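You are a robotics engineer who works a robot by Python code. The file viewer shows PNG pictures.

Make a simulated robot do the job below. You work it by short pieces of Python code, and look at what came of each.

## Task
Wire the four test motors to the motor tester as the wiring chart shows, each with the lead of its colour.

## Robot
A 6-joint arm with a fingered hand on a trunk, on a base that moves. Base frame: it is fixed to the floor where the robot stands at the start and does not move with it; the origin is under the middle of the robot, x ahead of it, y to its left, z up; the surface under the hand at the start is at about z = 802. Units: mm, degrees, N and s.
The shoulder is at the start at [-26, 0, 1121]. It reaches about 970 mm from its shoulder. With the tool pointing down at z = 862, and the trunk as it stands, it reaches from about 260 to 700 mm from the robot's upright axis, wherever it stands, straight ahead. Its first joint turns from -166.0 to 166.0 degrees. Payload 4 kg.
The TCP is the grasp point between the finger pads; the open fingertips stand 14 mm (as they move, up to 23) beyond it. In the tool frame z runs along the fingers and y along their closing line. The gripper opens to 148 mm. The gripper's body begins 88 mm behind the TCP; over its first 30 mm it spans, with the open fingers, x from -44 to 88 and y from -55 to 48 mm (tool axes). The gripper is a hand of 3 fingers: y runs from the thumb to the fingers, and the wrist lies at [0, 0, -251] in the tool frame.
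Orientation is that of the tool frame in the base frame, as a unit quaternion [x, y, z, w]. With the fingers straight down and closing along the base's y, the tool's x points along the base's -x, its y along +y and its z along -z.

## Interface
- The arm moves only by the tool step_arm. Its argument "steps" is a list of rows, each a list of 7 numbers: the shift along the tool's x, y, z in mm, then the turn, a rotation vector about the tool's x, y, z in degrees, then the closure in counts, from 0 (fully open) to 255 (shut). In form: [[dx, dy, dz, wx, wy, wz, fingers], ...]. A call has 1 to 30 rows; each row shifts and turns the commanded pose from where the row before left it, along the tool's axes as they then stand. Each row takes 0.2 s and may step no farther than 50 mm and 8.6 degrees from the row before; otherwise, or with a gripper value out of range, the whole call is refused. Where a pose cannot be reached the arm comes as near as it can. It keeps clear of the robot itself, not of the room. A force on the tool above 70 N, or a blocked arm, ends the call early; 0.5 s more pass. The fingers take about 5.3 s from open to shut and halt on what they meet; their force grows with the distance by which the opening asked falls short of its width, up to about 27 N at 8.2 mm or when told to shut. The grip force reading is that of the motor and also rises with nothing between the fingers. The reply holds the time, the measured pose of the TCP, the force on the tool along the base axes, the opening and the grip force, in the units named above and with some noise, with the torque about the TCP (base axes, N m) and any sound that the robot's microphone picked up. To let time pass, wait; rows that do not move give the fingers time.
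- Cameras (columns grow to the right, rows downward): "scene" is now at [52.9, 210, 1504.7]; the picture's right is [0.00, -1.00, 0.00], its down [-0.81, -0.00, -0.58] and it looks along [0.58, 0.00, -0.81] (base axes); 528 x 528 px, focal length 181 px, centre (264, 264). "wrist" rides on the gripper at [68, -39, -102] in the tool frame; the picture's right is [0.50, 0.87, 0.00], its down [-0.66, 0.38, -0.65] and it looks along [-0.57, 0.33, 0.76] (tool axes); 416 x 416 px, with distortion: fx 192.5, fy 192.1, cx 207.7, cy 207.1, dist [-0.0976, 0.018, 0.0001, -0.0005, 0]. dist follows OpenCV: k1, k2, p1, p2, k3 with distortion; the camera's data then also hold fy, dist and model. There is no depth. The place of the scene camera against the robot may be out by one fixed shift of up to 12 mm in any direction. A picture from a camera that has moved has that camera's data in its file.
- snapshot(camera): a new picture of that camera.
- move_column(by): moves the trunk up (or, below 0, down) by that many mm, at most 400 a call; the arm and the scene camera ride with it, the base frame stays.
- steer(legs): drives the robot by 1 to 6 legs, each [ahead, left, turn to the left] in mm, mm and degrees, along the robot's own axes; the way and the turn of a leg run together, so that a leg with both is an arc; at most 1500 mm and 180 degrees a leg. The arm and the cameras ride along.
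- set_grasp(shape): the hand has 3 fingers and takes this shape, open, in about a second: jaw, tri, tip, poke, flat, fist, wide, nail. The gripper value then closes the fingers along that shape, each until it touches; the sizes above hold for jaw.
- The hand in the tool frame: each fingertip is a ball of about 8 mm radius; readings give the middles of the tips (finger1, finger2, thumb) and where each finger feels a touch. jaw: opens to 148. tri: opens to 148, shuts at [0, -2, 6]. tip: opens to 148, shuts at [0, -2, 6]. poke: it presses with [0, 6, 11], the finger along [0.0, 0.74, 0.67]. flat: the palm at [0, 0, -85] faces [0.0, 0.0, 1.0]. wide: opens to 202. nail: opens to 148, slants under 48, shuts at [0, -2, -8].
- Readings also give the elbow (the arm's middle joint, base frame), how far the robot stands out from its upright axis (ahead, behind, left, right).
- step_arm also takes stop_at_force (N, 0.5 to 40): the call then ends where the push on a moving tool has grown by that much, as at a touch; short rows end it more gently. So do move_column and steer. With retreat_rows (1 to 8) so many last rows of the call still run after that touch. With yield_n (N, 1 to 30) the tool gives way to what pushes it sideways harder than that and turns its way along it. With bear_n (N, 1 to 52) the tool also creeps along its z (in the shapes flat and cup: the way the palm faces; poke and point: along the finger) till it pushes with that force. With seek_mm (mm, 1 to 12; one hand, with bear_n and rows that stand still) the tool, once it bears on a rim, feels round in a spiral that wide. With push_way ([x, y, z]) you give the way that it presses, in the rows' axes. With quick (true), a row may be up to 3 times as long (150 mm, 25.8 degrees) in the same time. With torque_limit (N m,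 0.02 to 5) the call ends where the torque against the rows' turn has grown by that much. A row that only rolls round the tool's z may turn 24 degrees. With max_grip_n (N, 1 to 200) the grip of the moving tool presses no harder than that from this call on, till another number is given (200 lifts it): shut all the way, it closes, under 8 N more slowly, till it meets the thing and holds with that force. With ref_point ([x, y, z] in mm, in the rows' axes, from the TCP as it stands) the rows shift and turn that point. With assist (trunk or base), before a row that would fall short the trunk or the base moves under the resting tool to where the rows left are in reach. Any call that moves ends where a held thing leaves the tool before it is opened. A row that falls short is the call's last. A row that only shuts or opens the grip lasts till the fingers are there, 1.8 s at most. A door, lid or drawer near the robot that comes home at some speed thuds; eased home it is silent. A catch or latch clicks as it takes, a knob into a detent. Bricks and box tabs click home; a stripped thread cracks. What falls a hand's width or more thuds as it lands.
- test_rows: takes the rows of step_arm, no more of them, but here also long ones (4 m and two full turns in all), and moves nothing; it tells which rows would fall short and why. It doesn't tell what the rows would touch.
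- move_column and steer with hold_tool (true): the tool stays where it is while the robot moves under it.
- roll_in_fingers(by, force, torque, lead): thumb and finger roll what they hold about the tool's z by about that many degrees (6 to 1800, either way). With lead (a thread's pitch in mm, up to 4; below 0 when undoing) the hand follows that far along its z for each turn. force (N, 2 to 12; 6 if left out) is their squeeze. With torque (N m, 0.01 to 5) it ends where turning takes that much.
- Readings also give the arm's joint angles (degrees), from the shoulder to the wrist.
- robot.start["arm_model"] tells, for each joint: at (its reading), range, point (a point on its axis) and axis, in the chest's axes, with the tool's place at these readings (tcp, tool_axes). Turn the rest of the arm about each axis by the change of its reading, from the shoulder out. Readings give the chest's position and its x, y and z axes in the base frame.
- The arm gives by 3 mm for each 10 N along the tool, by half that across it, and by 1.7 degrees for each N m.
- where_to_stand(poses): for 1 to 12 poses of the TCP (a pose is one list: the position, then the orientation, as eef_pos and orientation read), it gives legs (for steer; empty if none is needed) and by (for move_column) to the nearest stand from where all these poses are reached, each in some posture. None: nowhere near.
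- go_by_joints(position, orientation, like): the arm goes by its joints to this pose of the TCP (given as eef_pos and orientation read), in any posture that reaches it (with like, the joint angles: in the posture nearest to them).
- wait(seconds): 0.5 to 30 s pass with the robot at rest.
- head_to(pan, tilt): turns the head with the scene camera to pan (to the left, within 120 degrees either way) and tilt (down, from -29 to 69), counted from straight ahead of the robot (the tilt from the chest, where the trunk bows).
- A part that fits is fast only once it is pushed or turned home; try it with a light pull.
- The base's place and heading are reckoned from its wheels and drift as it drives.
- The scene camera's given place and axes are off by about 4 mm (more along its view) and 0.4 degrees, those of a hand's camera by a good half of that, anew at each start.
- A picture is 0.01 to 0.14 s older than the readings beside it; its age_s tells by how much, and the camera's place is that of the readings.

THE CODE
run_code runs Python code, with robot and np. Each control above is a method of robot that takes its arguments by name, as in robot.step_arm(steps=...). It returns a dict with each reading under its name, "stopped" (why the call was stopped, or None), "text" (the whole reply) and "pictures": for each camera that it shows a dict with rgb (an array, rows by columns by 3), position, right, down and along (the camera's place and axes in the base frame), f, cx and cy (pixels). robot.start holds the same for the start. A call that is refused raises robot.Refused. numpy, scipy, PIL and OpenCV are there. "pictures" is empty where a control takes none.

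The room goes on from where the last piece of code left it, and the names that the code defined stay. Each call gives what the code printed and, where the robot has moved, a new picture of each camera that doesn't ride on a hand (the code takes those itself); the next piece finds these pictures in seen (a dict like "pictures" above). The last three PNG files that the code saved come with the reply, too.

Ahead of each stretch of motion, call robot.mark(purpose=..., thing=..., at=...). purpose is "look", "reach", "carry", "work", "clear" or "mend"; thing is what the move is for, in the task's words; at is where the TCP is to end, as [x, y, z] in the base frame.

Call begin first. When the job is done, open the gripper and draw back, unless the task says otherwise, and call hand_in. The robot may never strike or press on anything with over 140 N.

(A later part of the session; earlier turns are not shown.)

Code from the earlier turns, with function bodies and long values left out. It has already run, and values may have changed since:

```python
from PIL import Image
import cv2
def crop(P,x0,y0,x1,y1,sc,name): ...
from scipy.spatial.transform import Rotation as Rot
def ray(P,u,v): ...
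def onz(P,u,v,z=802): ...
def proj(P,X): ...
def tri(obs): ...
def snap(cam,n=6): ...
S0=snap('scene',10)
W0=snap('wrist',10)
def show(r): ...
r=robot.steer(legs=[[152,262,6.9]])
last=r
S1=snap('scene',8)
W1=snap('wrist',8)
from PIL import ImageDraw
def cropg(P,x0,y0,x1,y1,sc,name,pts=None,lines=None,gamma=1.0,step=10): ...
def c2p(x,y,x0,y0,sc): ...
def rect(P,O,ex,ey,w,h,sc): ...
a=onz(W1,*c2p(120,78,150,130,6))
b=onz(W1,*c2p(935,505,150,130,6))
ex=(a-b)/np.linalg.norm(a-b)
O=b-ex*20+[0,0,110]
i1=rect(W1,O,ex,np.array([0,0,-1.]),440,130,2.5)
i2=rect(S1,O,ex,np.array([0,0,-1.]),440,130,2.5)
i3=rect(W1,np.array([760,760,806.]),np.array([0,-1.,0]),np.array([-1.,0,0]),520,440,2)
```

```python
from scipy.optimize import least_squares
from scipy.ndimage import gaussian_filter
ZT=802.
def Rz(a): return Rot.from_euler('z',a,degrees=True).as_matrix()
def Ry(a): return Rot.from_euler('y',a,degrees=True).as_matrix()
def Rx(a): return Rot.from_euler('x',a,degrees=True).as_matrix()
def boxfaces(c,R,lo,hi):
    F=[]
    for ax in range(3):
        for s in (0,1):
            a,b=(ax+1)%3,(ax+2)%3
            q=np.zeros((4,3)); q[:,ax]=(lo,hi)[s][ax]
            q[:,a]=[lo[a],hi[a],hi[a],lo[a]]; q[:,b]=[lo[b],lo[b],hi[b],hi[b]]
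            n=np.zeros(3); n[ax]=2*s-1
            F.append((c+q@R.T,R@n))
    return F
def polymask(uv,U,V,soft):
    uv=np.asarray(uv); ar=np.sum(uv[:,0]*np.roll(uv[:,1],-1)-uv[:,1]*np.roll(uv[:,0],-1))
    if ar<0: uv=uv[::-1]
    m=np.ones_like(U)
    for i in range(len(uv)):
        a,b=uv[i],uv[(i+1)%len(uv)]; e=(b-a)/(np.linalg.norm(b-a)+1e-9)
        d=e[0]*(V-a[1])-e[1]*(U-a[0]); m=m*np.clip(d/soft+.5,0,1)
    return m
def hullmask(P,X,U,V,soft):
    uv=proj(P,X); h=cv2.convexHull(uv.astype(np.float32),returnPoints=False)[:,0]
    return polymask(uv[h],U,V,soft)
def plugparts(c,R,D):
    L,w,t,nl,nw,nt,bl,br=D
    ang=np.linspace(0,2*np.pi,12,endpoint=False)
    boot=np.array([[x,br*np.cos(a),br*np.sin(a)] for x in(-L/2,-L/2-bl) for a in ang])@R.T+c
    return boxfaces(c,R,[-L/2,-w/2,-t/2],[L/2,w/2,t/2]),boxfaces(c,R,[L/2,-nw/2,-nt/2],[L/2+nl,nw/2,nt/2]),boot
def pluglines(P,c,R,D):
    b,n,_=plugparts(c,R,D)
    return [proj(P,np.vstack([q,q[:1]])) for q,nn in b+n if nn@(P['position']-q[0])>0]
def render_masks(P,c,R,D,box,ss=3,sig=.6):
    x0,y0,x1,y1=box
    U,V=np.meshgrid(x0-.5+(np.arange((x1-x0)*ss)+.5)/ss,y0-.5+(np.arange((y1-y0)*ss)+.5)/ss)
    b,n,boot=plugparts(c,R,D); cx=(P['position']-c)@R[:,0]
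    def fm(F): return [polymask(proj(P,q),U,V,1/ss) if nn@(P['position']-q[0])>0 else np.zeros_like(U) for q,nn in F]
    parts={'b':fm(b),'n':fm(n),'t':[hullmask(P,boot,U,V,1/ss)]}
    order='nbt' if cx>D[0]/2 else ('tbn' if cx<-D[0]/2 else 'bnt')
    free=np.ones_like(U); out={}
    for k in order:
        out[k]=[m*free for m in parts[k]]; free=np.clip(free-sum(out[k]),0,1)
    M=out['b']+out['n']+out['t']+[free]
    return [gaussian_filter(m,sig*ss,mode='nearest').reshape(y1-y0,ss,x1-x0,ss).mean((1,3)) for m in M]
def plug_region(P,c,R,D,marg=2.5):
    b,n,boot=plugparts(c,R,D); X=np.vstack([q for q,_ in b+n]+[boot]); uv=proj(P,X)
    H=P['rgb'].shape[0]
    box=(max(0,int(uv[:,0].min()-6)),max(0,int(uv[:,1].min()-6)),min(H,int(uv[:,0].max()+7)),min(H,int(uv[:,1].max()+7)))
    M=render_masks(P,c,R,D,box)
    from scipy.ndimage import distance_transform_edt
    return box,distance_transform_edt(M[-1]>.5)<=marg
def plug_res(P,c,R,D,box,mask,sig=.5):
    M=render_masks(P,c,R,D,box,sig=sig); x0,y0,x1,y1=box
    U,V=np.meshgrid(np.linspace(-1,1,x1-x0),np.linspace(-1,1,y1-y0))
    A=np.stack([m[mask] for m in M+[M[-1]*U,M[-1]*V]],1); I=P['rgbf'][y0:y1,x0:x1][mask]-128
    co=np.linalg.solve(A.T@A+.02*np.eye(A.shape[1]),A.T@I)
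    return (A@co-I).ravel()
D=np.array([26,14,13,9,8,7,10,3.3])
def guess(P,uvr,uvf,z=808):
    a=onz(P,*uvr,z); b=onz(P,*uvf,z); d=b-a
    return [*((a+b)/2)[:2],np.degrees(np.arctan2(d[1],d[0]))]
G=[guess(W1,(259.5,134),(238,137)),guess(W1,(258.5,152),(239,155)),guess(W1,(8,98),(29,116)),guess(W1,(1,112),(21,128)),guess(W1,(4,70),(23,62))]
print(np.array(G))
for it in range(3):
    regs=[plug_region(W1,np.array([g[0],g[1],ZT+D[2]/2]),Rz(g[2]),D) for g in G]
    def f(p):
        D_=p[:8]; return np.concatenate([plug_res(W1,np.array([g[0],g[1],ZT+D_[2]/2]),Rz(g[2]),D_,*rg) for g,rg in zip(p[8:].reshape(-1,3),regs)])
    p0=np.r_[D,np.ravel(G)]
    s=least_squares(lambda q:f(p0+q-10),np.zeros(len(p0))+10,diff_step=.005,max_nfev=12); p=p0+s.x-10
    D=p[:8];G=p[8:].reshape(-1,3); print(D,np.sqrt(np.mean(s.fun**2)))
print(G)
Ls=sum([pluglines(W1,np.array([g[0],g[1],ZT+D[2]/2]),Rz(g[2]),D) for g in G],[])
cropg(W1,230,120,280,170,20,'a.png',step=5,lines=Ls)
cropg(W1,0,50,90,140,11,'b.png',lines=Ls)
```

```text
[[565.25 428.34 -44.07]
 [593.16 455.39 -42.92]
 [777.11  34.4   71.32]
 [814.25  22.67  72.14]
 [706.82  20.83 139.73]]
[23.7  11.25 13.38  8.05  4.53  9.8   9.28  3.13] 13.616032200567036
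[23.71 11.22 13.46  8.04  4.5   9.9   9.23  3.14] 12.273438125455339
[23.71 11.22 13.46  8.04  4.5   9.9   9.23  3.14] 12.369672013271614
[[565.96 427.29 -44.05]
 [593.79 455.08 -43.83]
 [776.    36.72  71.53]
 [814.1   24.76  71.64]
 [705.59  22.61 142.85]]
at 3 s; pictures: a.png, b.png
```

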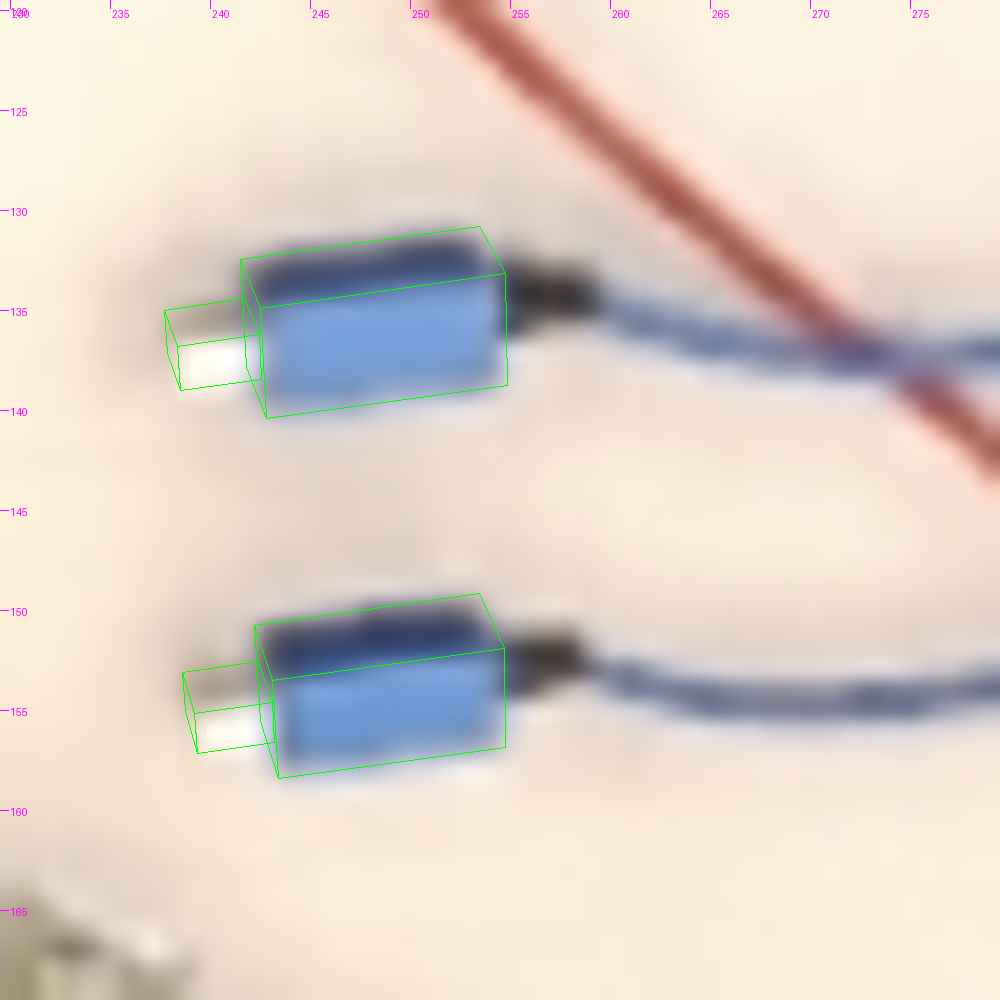

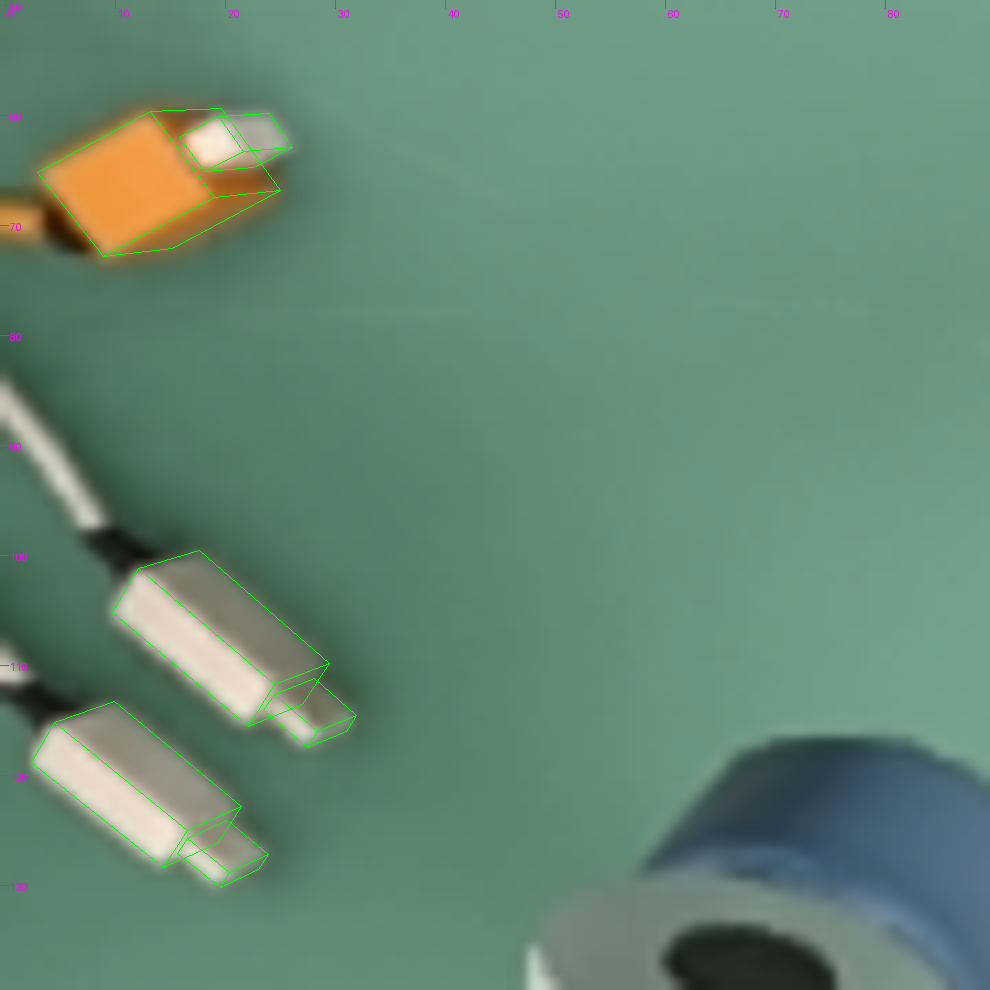

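```python
from scipy.spatial.transform import Slerp, RotationSpline
from scipy.interpolate import PchipInterpolator
def pose(r): return np.array(r['eef_pos'],float),Rot.from_quat(r['orientation']).as_matrix()
def toolR(phi,el,roll=0,pitch=0,third=30):
    e=np.radians(el); z=np.array([np.cos(e),0,-np.sin(e)]); f=np.array([np.sin(e),0,np.cos(e)])
    return Rz(phi)@Ry(pitch)@Rx(roll)@np.c_[f,[0,-1,0],z]@Rz(third).T
cmd=dict(p=pose(last)[0],R=pose(last)[1],g=0)
def plan(wps,vmax=38,wmax=7.5,nmin=2,ease=True):
    ps=[cmd['p']]+[np.array(w[0],float) for w in wps]; Rs=[cmd['R']]+[w[1] for w in wps]; gs=[cmd['g']]+[w[2] for w in wps]
    d=[max(np.linalg.norm(ps[i+1]-ps[i])/vmax,np.degrees(Rot.from_matrix(Rs[i].T@Rs[i+1]).magnitude())/wmax,1e-3) for i in range(len(wps))]
    t=np.r_[0,np.cumsum(d)]
    fp=PchipInterpolator(t,np.array(ps)); fr=Slerp(t,Rot.from_matrix(np.array(Rs)))
    n=max(nmin,int(np.ceil(t[-1])))
    while True:
        v=np.ones(n)
        if ease and n>=4: v[0]=v[-1]=.4; v[1]=v[-2]=.8
        s=np.r_[0,np.cumsum(v)]/v.sum()*t[-1]; s[-1]=t[-1]
        Pp=fp(s); RR=fr(s).as_matrix(); gg=np.interp(s,t,gs)
        rows=[[*(RR[i].T@(Pp[i+1]-Pp[i])),*Rot.from_matrix(RR[i].T@RR[i+1]).as_rotvec(degrees=True),int(round(gg[i+1]))] for i in range(n)]
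        A=np.array(rows)
        if np.linalg.norm(A[:,:3],axis=1).max()<=min(49,vmax*1.3) and np.linalg.norm(A[:,3:6],axis=1).max()<=8.5: break
        n+=1
    return [[float(x) for x in r[:6]]+[r[6]] for r in rows],Pp,RR
LOG=[]
def go(wps,vmax=38,wmax=7.5,nmin=2,ease=True,quiet=False,hold=0,**kw):
    global last
    rows,_,_=plan(wps,vmax,wmax,nmin,ease); rows+=[[0,0,0,0,0,0,rows[-1][6]]]*hold
    for i in range(0,len(rows),30):
        r=robot.step_arm(steps=rows[i:i+30],**kw); last=r
        if r['stopped']: break
    if r['stopped'] or 'bear_n' in kw or 'yield_n' in kw:
        cmd['p'],cmd['R']=pose(r)
    else: cmd['p'],cmd['R']=np.array(wps[-1][0],float),wps[-1][1]
    cmd['g']=wps[-1][2]; LOG.append((dict(cmd),{k:v for k,v in r.items() if k!='pictures'}))
    if not quiet:
        show(r); print('err',pose(r)[0]-wps[-1][0],Rot.from_matrix(pose(r)[1]@wps[-1][1].T).as_rotvec(degrees=True))
    return r
def test(wps,**k):
    rows,_,_=plan(wps,**k); 
    if len(rows)>30:
        rows=[];p,R=cmd['p'],cmd['R']
        for w in wps:
            rows.append([*map(float,R.T@(np.array(w[0])-p)),*map(float,Rot.from_matrix(R.T@w[1]).as_rotvec(degrees=True)),int(w[2])]); p,R=np.array(w[0]),w[1]
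    r=robot.test_rows(steps=rows); print(len(rows),r['text']); return r
def fitplug(Ps,c,R,free='xyw',D_=None,it=2,masks=None,verbose=True):
    D_=D if D_ is None else D_
    idx=['xyzrpw'.index(k) for k in free]
    def ap(q):
        v=np.zeros(6); v[idx]=q; return c+v[:3],Rz(v[5])@R@Ry(v[4])@Rx(v[3])
    for i in range(it):
        regs=[plug_region(P,c,R,D_) for P in Ps]
        if masks is not None: regs=[(b,m&~mm[b[1]:b[3],b[0]:b[2]]) for (b,m),mm in zip(regs,masks)]
        s=least_squares(lambda q:np.concatenate([plug_res(P,*ap(q-10),D_,*rg) for P,rg in zip(Ps,regs)]),np.zeros(len(idx))+10,diff_step=.005,max_nfev=20,loss='soft_l1',f_scale=15)
        c,R=ap(s.x-10)
    if verbose: print('plug',c,'yaw,pitch,roll',Rot.from_matrix(R).as_euler('ZYX',degrees=True),'rms %.1f'%np.sqrt(np.mean(s.fun**2)))
    return c,R
g=guess(W1,(309,180),(318,191))
cR1,RR1=fitplug([W1],np.array([g[0],g[1],ZT+D[2]/2]),Rz(g[2]))
Rp=toolR(88,48)
test([([565,540,880],Rp,195),([556,640,815],Rp,195),([570,670,860],toolR(7,48),195),([610,690,845],toolR(7,48),195)])
test([([565,540,880],Rp,195),([556,640,815],Rp,195),([570,670,880],toolR(7,48,75),195),([610,690,845],toolR(7,48,75),195)])
```

```text
plug [554.72 637.05 808.73] yaw,pitch,roll [86.25  0.    0.  ] rms 13.2
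26 would fall short: row 19, 20, 21, 22, 23, 24 (row 19: joint 4 at its end (1 is at the shoulder); short by 3.0 mm and 4.0 degrees; another posture of the arm reaches the last pose; with assist the robot looks for a place from which the rows are in reach)
fingertips at the last pose, as now bent (base frame): [[675.0, 698.0, 895.0], [593.0, 616.0, 813.0], [575.0, 757.0, 812.0]]
30 every row is in reach
fingertips at the last pose, as now bent (base frame): [[680.0, 650.0, 857.0], [582.0, 699.0, 767.0], [578.0, 736.0, 904.0]]
at 3 s; pictures: scene
```

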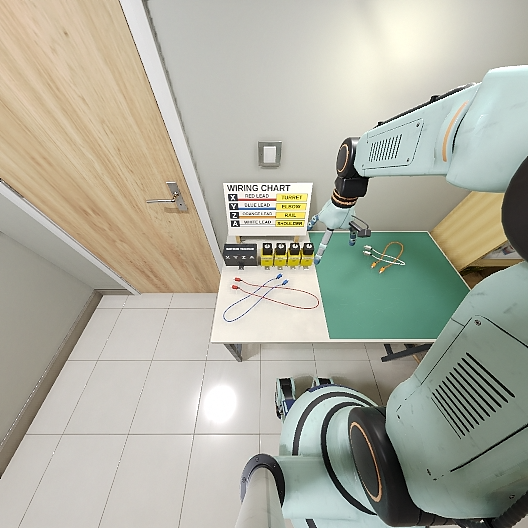

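```python
AM=robot.start['arm_model']; JI=[0,1,3,4,5,6]
def fk(q,r=None,allpts=False):
    r=r or last
    C=np.array(r['chest axes']).T; c=np.array(r['chest position'])
    R=np.eye(3); t=np.zeros(3); pts=[]
    for j in JI:
        p=np.array(AM['point'][j]); a=np.array(AM['axis'][j]); a=a/np.linalg.norm(a)
        pts.append(c+C@(R@p+t))
        Rj=Rot.from_rotvec(a*np.radians(q[j]-AM['at'][j])).as_matrix()
        t=R@(p-Rj@p)+t; R=R@Rj
    o=(c+C@(R@np.array(AM['tcp'])+t),C@R@np.array(AM['tool_axes']).T)
    return (*o,np.array(pts)) if allpts else o
def ik(p,R,q0,r=None):
    q=np.array(q0,float)
    def f(x):
        q[JI]=x; pp,RR=fk(q,r); return np.r_[pp-p,3*Rot.from_matrix(RR@R.T).as_rotvec(degrees=True)]
    s=least_squares(f,q[JI].copy(),method='lm'); q[JI]=s.x; return q.copy(),np.linalg.norm(s.fun)
def jpath(wps,every=3,q0=None,r=None,**k):
    _,Pp,RR=plan(wps,**k); q=last['joint angles'] if q0 is None else q0
    for i,(p,R) in enumerate(zip(Pp,RR)):
        q,e=ik(p,R,q,r)
        if i%every==0 or i==len(Pp)-1: print(i,p.round(0),q[JI].round(0),round(e,1))
    return q
print(fk(last['joint angles'],allpts=True))
jpath([([565,540,880],Rp,195),([556,640,815],Rp,195),([570,670,860],toolR(7,48),195),([610,690,845],toolR(7,48),195)],2)
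for el in (40,50,60,70):
    for n,p in dict(X=[610,690,845],A=[625,585,845],E=[645,397,845],T=[650,336,845]).items():
        print(el,n,ik(np.array(p),toolR(7,el),[-30,0,0,120,-30,30,60])[0][JI].round(0))
```

```text
(array([ 569.06,  329.88, 1081.12]), array([[-0.99, -0.12,  0.  ],
       [-0.12,  0.99, -0.  ],
       [-0.  , -0.  , -1.  ]]), array([[  84.74,  262.25,  954.07],
       [ 107.51,  265.02, 1119.99],
       [ 251.79,  284.55, 1467.04],
       [ 365.71,  300.76, 1446.31],
       [ 568.86,  329.92, 1331.88],
       [ 568.93,  329.91, 1261.82]]))
0 [ 568.  329. 1082.] [ -1.   9. 102.  -0.  61. -89.] 0.0
2 [ 568.  344. 1059.] [ -0.  12. 102.   6.  60. -85.] 0.0
4 [ 568.  378. 1020.] [  0.  17. 103.  16.  57. -79.] 0.0
6 [567. 419. 980.] [ -0.  22. 105.  29.  52. -75.] 0.0
8 [567. 467. 939.] [ -2.  27. 108.  45.  47. -74.] 0.0
10 [566. 518. 897.] [ -5.  33. 111.  66.  42. -79.] 0.0
12 [562. 585. 848.] [-12.  41. 109.  83.  38. -85.] 0.0
14 [556. 641. 815.] [-18.  46. 105.  92.  34. -88.] 0.0
16 [556. 650. 820.] [ -23.   44.  112.  122.   28. -101.] 0.0
18 [558. 654. 832.] [ -28.   41.  116.  156.   26. -116.] 0.0
20 [560. 657. 845.] [ -34.   40.  117.  190.   26. -131.] 0.0
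22 [564. 661. 855.] [ -40.   40.  114.  225.   28. -147.] 0.0
24 [570. 670. 860.] [ -45.   42.  107.  256.   34. -160.] 0.0
26 [610. 690. 845.] [ -43.   48.   97.  260.   32. -168.] 0.0
40 X [ -44.   49.  100. -113.   40.  207.]
40 A [-35.  44. 114.  47. -41.  41.]
40 E [-10.  39. 129.  12. -46.  57.]
40 T [ -1.  39. 130.   1. -47.  60.]
50 X [-42.  47.  96. -95.  30. 187.]
50 A [ -33.   41.  110. -120.   27.  206.]
50 E [-10.  35. 125.  15. -28.  53.]
50 T [ -1.  35. 126.   1. -29.  60.]
60 X [-40.  47.  91. -64.  26. 156.]
60 A [-31.  40. 105. -86.  18. 171.]
60 E [ -9.  34. 119.  28. -11.  39.]
60 T [ -1.  33. 120.   2. -11.  59.]
70 X [-38.  48.  83. -34.  31. 124.]
70 A [-29.  41.  97. -38.  21. 122.]
70 E [ -8.  34. 111. -29.   8.  96.]
70 T [ -1.  34. 113.  -3.   6.  63.]
at 3 s; pictures: none, as the robot has not moved
```

```python
for n,p in dict(X=[610,690,845],A=[625,585,845],T=[650,336,845]).items():
    for ro in (-78,78): print(n,ro,ik(np.array(p),toolR(7,45,ro),[-20,40,0,120,0,-50,60])[0][JI].round(0))
for n,(p,ph) in dict(r1=([555,637,812],86),r2=([515,645,812],86),b1=([566,427,812],-44),b2=([594,455,812],-44),w1=([776,37,812],72),o1=([680,-6,812],143)).items():
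    q,e=ik(np.array(p),toolR(ph,45),[-20,40,0,120,0,-50,60]); print(n,q[JI].round(0),e)
pv=np.array([560,440,990.]); Rv=toolR(70,42)
q1,e=ik(pv,Rv,[-5,30,0,110,-100,-40,100]); print(q1,e)
q0=np.array(last['joint angles'])
for s in np.linspace(0,1,9):
    p,R=fk(q0+(q1-q0)*s); print(p.round(0),R[:,2])
print(tri([(S1,*c2p(895,181,150,150,5.5)),(S0,*c2p(672,55,135,160,7))]),tri([(S1,*c2p(858,470,150,150,5.5)),(S0,*c2p(718,408,135,160,7))]))
```

```text
X -78 [-53.  84.  45.  96. -94. -67.]
X 78 [-25.  61. 109. -19. -78. 139.]
A -78 [-47.  71.  75.  92. -88. -49.]
A 78 [-12.  60. 115. -33. -83. 139.]
T -78 [-24.  61. 110.  69. -84. -24.]
T 78 [ 23.  61. 111. -67. -84. 144.]
r1 [-17.  47. 106. -83. -37.  87.] 2.628000286957201e-13
r2 [-20.  46. 113. -74. -37.  79.] 4.949828560963206e-13
b1 [-33.  46. 114.  95. -49.  42.] 3.7712501377662204e-13
b2 [-33.  48. 106. 101. -50.  35.] 4.309345331540776e-13
w1 [  39.   88.   12. -132.  -86.  128.] 10.373145026933782
o1 [  35.   85.   12. -168. -106.   70.] 58.204290341155996
[  6.99  16.98   0.   126.91 -97.17 -45.7   99.07] 2.3387840990225433e-13
[ 569.  330. 1081.] [ 0. -0. -1.]
[ 613.  288. 1063.] [ 0.19 -0.13 -0.97]
[ 653.  264. 1055.] [ 0.37 -0.2  -0.91]
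[ 686.  262. 1051.] [ 0.53 -0.17 -0.83]
[ 705.  281. 1044.] [ 0.64 -0.06 -0.77]
[ 705.  317. 1033.] [ 0.68  0.12 -0.73]
[ 681.  362. 1018.] [ 0.63  0.33 -0.71]
[ 632.  405. 1001.] [ 0.48  0.53 -0.7 ]
[560. 440. 990.] [ 0.25  0.7  -0.67]
(array([ 906.86,  365.83, 1080.14]), [array([ 0.  , -0.01]), array([0.  , 0.01])]) (array([817.13, 354.3 , 858.96]), [array([ 0.01, -0.02]), array([0.  , 0.01])])
at 3 s; pictures: none, as the robot has not moved
```

```python
pv=np.array([540,440,1020.]); Rv=toolR(66,42)
q1,e=ik(pv,Rv,[-5,30,0,110,-100,-40,100])
robot.mark(purpose='reach',thing='red lead',at=[555,632,815])
r=robot.go_by_joints(position=pv.tolist(),orientation=Rot.from_matrix(Rv).as_quat().tolist(),like=q1.tolist()); last=r; show(r)
cmd.update(p=pv,R=Rv)
if not r['stopped'] and np.linalg.norm(pose(r)[0]-pv)<5:
    go([([570,530,870],toolR(76,42),195)],vmax=14)
W2=snap('wrist',8); S2=snap('scene',6); W2['r']=last
cropg(W2,0,0,416,416,2.5,'a.png',step=20)
crop(S2,200,200,340,340,7,'b.png')
```

```text
{'stopped': None, 'time_s': 7.3, 'eef_pos': [539.1, 439.4, 1021.3], 'orientation': [0.61, 0.678, 0.389, -0.126], 'force': [-0.1, -0.3, 0.5], 'moment': [0.0, 0.01, 0.02], 'finger_gap': 148.0, 'finger_force': 0.0, 'fingertips': [[70.5, 41.1, 6.2], [-71.1, 41.2, 6.2], [0.2, -82.7, 6.0]], 'joint angles': [6.2, 9.9, 0.0, 131.9, -95.3, -43.8, 102.2]}
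{'stopped': None, 'time_s': 10.3, 'eef_pos': [568.9, 529.5, 870.9], 'orientation': [0.551, 0.729, 0.374, -0.16], 'force': [1.1, -0.9, 0.5], 'moment': [0.02, -0.01, 0.03], 'finger_gap': 33.8, 'finger_force': 0.1, 'fingertips': [[14.9, 8.6, 3.0], [-15.0, 8.7, 2.7], [0.2, -20.9, 4.8]], 'joint angles': [-4.6, 37.1, 0.0, 118.5, -80.5, -42.4, 82.2]}
{"joints allow a turn about the tool's z of": [90.0, -250.0]}
err [-1.1 -0.5  0.9] [ 0.04  0.18 -0.09]
at 10 s; pictures: scene, a.png, b.png
```

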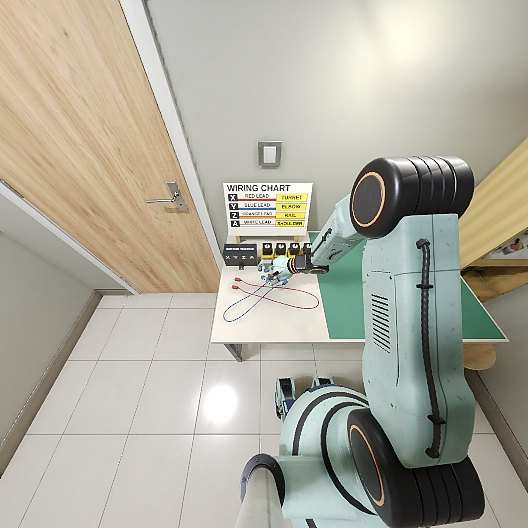

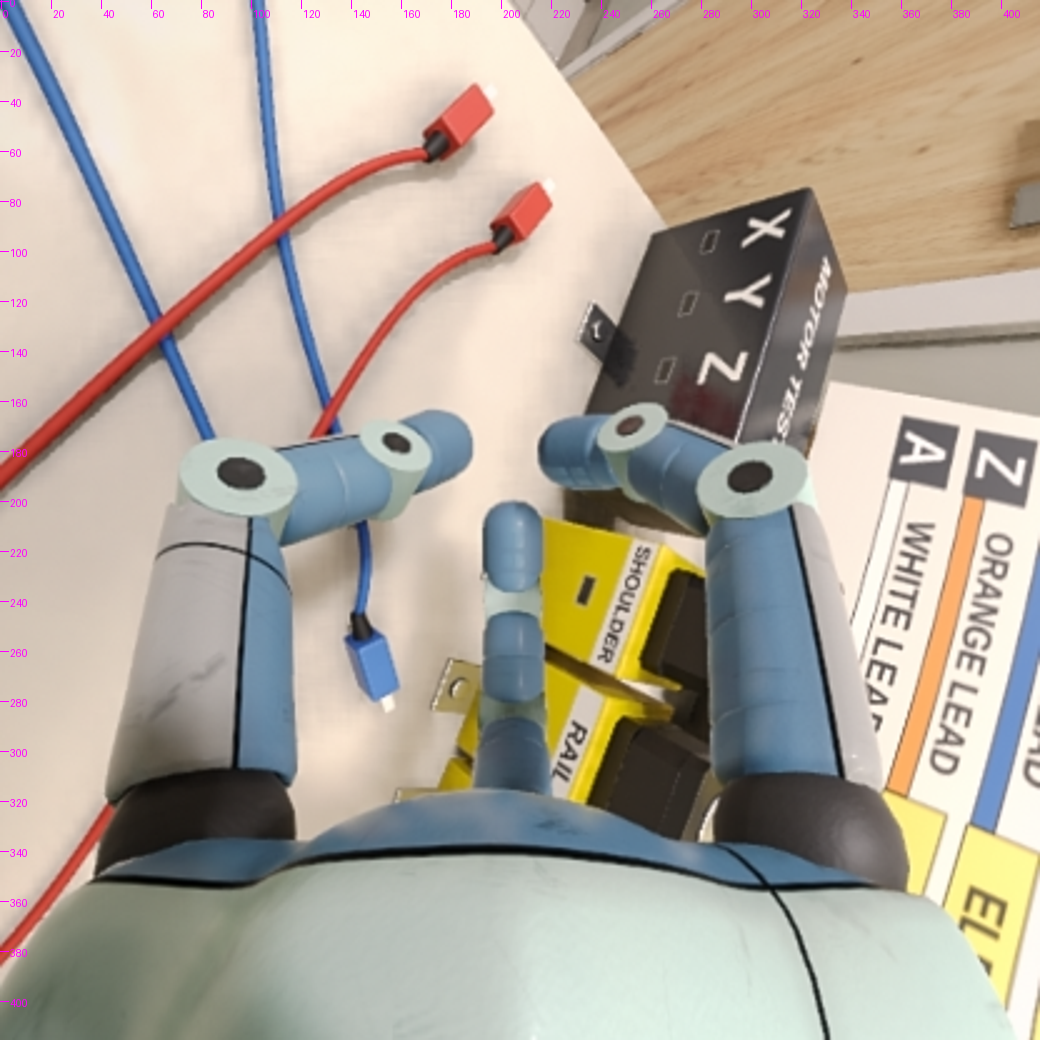

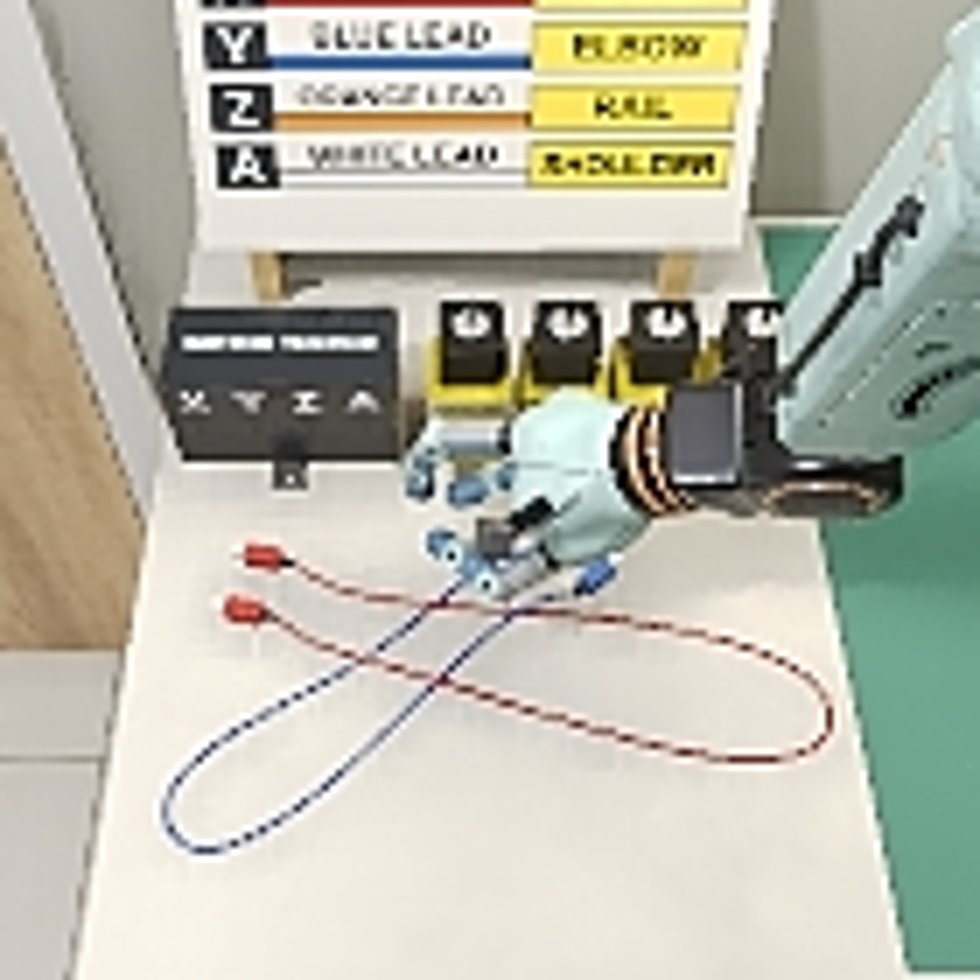

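```python
EX=ex.copy(); EN=np.array([-EX[1],EX[0],0]); EZ=np.array([0,0,1.]); print(EX,EN)
O=b-EX*10+[0,0,90]
i1=rect(W2,O,EX,-EZ,230,100,5)
Image.fromarray(i1.clip(0,255).astype(np.uint8)).save('a.png')
cropg(W2,160,25,240,105,13,'b.png')
cropg(W2,130,220,250,300,9,'c.png')
for n,(a_,b_) in dict(r2=((172,62),(197,35)),r1=((199,98),(221,72)),b2=((143,245),(155,283))).items():
    g=guess(W2,a_,b_); c,R=fitplug([W2],np.array([g[0],g[1],ZT+D[2]/2]),Rz(g[2]),'xywr')
    if n!='r2': fitplug([W2,W1],c,R,'xyzwr')
```

```text
[ 0.12 -0.99  0.  ] [0.99 0.12 0.  ]
plug [513.98 646.06 808.73] yaw,pitch,roll [85.63  0.    1.33] rms 16.8
plug [552.7  642.1  808.73] yaw,pitch,roll [84.3   0.   -0.66] rms 16.5
plug [555.03 647.51 802.94] yaw,pitch,roll [84.7   0.    0.35] rms 18.1
plug [591.68 461.8  808.73] yaw,pitch,roll [-43.57   0.     0.32] rms 15.5
plug [596.82 459.8  799.91] yaw,pitch,roll [-44.16   0.    -1.5 ] rms 17.0
at 10 s; pictures: a.png, b.png, c.png
```

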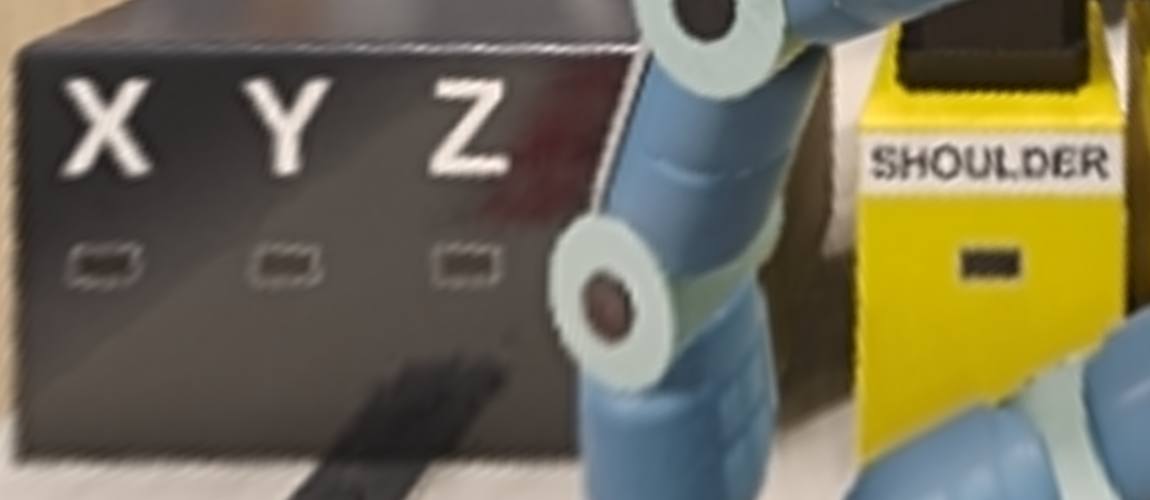

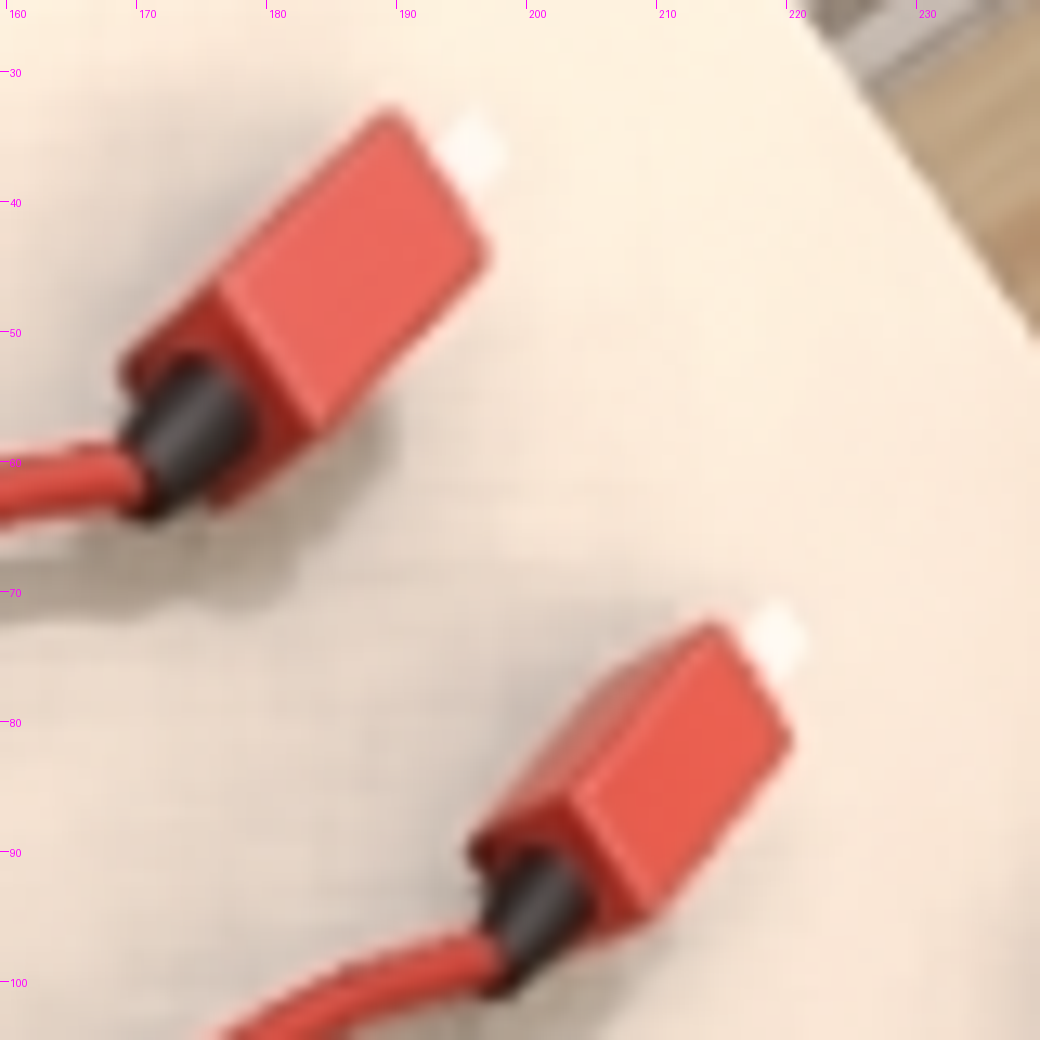

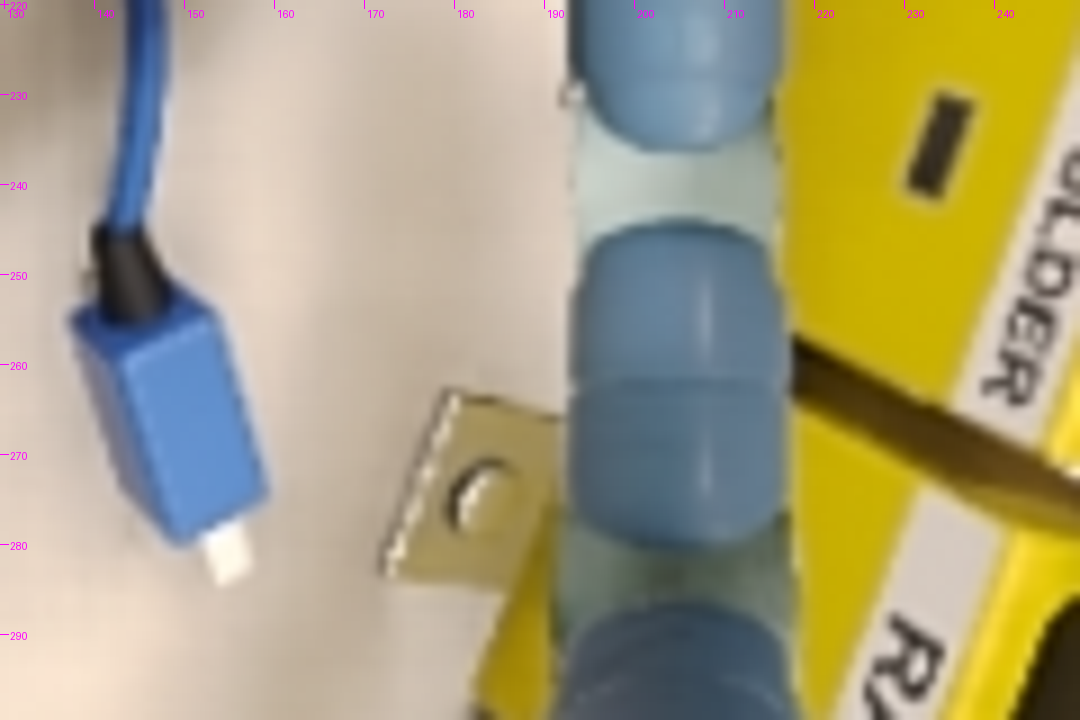

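```python
def toolcam(P,r=None):
    p,R=pose(r or P['r']); Q=dict(P)
    Q['position']=R.T@(P['position']-p)
    for k in ('right','down','along'): Q[k]=R.T@P[k]
    return Q
W0['r']=robot.start
T2=toolcam(W2); T0=toolcam(W0)
np.set_printoptions(precision=3)
for T in (T0,T2): print(T['position'],T['right'],T['down'],T['along'])
np.set_printoptions(precision=2)
def onplane(P,u,v,n,d):
    r_=ray(P,u,v); return P['position']+r_*(d-P['position']@n)/(r_@n)
n1=np.array([.5,-.866,0]); r1=np.array([.866,.5,0])
for T,th,f1 in ((T2,[(96,189),(158,177),(78,318)],[(300,190),(251,170),(323,320)]),(T0,[(55.5,185),(68,138)],[(351,184.5),(338,137.5)])):
    for (a_,b_,h) in zip(th,f1,(10,9,0)):
        X=onplane(T,*a_,np.array([1.,0,0]),h); Y=onplane(T,*b_,n1,h); print('thumb r,z',-X[1],X[2],' f1',Y@r1,Y[2])
def ballines(P,C,rad=8):
    out=[]
    for c in np.atleast_2d(C):
        d=c-P['position']; d/=np.linalg.norm(d); e1=np.cross(d,[0,0.3,1]); e1/=np.linalg.norm(e1); e2=np.cross(d,e1)
        out.append(proj(P,[c+rad*(np.cos(t)*e1+np.sin(t)*e2) for t in np.linspace(0,6.283,30)]))
    return out
cropg(T2,130,140,280,260,7,'a.png',lines=ballines(T2,np.array(last['fingertips'])))
cropg(T0,40,100,380,290,3.2,'b.png',lines=ballines(T0,np.array(robot.start['fingertips'])))
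print(last['text'])
for i in range(4): print(robot.snapshot(camera='wrist')['pictures']['wrist']['position'])
```

```text
[  69.7  -39.  -102.2] [0.498 0.867 0.001] [-0.655  0.377 -0.655] [-0.568  0.326  0.755]
[  67.299  -39.501 -100.943] [0.502 0.865 0.001] [-0.655  0.381 -0.653] [-0.565  0.327  0.757]
thumb r,z 55.85442179499681 -42.347550556615445  f1 48.8982340591591 -37.91290417311706
thumb r,z 35.41079122216543 -16.25175250388358  f1 32.58220680837282 -6.362263861848035
thumb r,z 42.73786530053997 -83.33290115565602  f1 38.228187566060484 -82.8536800944612
thumb r,z 68.6037482529761 -47.23868982103505  f1 67.48276167790968 -46.42591682546002
thumb r,z 81.29975333542791 -15.24429970193836  f1 79.49899024142454 -13.24052933082163
time_s: 10.3
eef_pos: [568.9, 529.5, 870.9]
orientation: [0.551, 0.729, 0.374, -0.16]
force: [1.1, -0.9, 0.5]
moment: [0.02, -0.01, 0.03]
finger_gap: 33.8
finger_force: 0.1
shape: jaw
fingertips: [[14.9, 8.6, 3.0], [-15.0, 8.7, 2.7], [0.2, -20.9, 4.8]]
joint angles: [-4.6, 37.1, 0.0, 118.5, -80.5, -42.4, 82.2]
elbow: [392.9, 318.9, 1357.9]
joints allow a turn about the tool's z of: [90.0, -250.0]
trunk travel left (down, up): [-271.0, 46.0]
robot x, y, heading: [130.7, 267.2, 7.0]
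stands out: [505.0, 281.0, 335.0, 260.0]
chest position: [77.8, 261.3, 1124.1]
chest axes: [[0.9836, 0.1173, -0.1367], [-0.1184, 0.993, 0.0], [0.1357, 0.0162, 0.9906]]
head pan, tilt: [0.0, 54.5]
[491.4 498.2 967.3]
[491.4 498.2 967.3]
[491.4 498.2 967.3]
[491.4 498.2 967.3]
at 10 s; pictures: a.png, b.png
```

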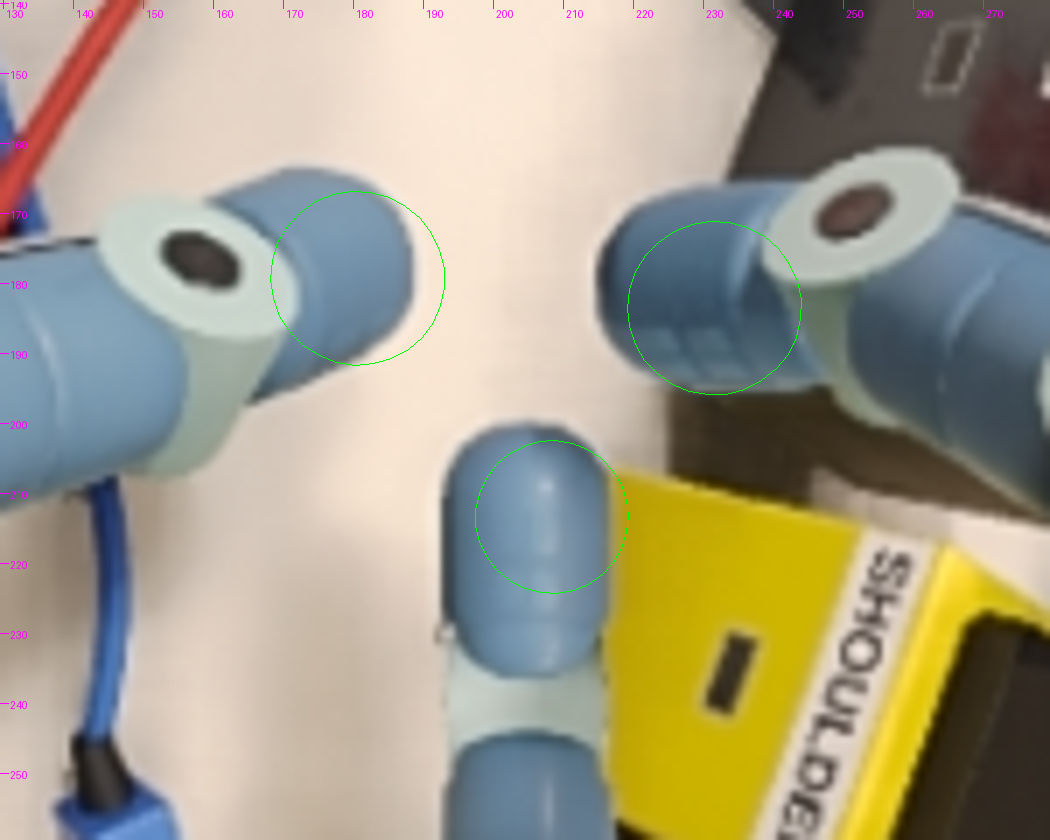

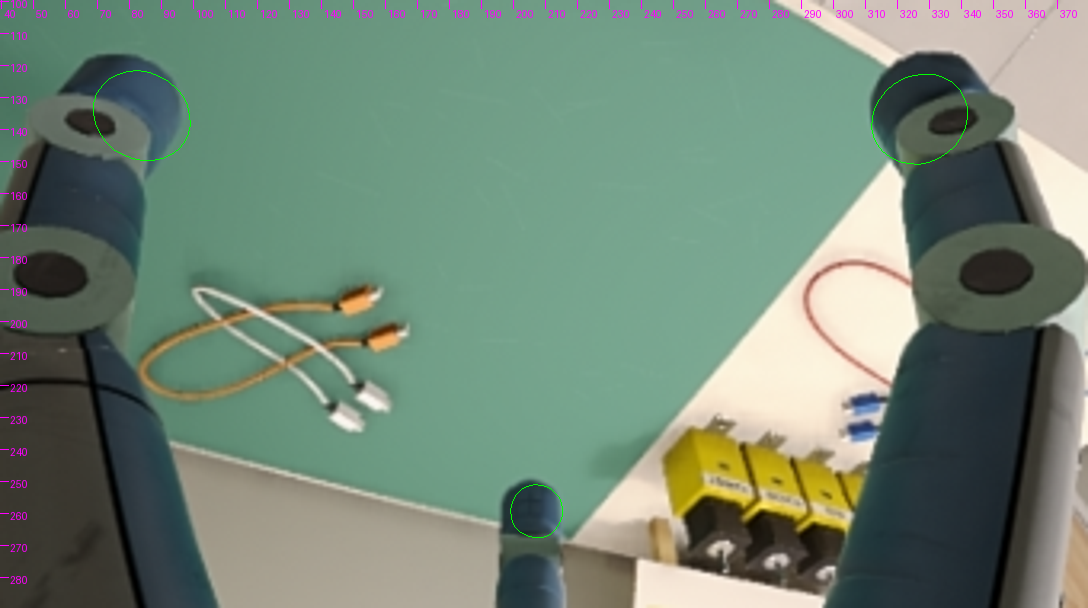

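```python
for i in range(2):
    r=robot.wait(seconds=.5); show(r); Q=robot.snapshot(camera='wrist')['pictures']['wrist']; print(Q['position'],Q['along'].tolist(),toolcam(Q,r)['position'],r['elbow'])
last=r
W2b=snap('wrist',8); W2b['r']=r
print(np.abs(W2b['rgbf']-W2['rgbf']).mean(), fk(r['joint angles'])[0])
cropg(W2b,60,150,200,240,8,'a.png')
cropg(W2b,185,150,330,260,8,'b.png')
ia=Image.fromarray(W1['rgb'][105:215,20:110]).resize((540,660),Image.BICUBIC); ib=Image.fromarray(W1['rgb'][105:215,300:390]).resize((540,660),Image.BICUBIC)
Image.fromarray(np.hstack([ia,ib])).save('c.png')
```

```text
{'stopped': None, 'time_s': 10.8, 'eef_pos': [568.9, 529.3, 871.0], 'orientation': [0.551, 0.729, 0.374, -0.16], 'force': [0.0, -0.2, 0.7], 'moment': [-0.01, 0.03, 0.03], 'finger_gap': 33.3, 'finger_force': 0.0, 'fingertips': [[21.9, 11.5, 5.6], [-21.3, 11.8, 6.0], [-0.4, -24.6, 6.3]], 'joint angles': [-4.6, 37.1, 0.0, 118.6, -80.4, -42.4, 82.2]}
{'mean force': [-0.34, -0.37, -0.18]}
[491.4 498.1 967.4] [0.6306, 0.1968, -0.7509] [  67.37  -39.49 -100.87] [392.9, 318.9, 1357.9]
{'stopped': None, 'time_s': 11.3, 'eef_pos': [568.9, 529.3, 871.0], 'orientation': [0.551, 0.729, 0.374, -0.16], 'force': [-0.1, 1.0, 0.1], 'moment': [-0.03, 0.0, 0.03], 'finger_gap': 34.4, 'finger_force': 0.1, 'fingertips': [[21.9, 11.5, 5.6], [-21.3, 11.8, 6.0], [-0.4, -24.6, 6.3]], 'joint angles': [-4.6, 37.1, 0.0, 118.6, -80.4, -42.4, 82.2]}
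{'mean force': [-0.02, -0.15, -0.21]}
[491.4 498.1 967.4] [0.6305, 0.1968, -0.7509] [  67.37  -39.49 -100.87] [392.9, 318.9, 1357.9]
4.936104497965976 [569.45 530.67 869.95]
at 11 s; pictures: scene, a.png, b.png, c.png
```

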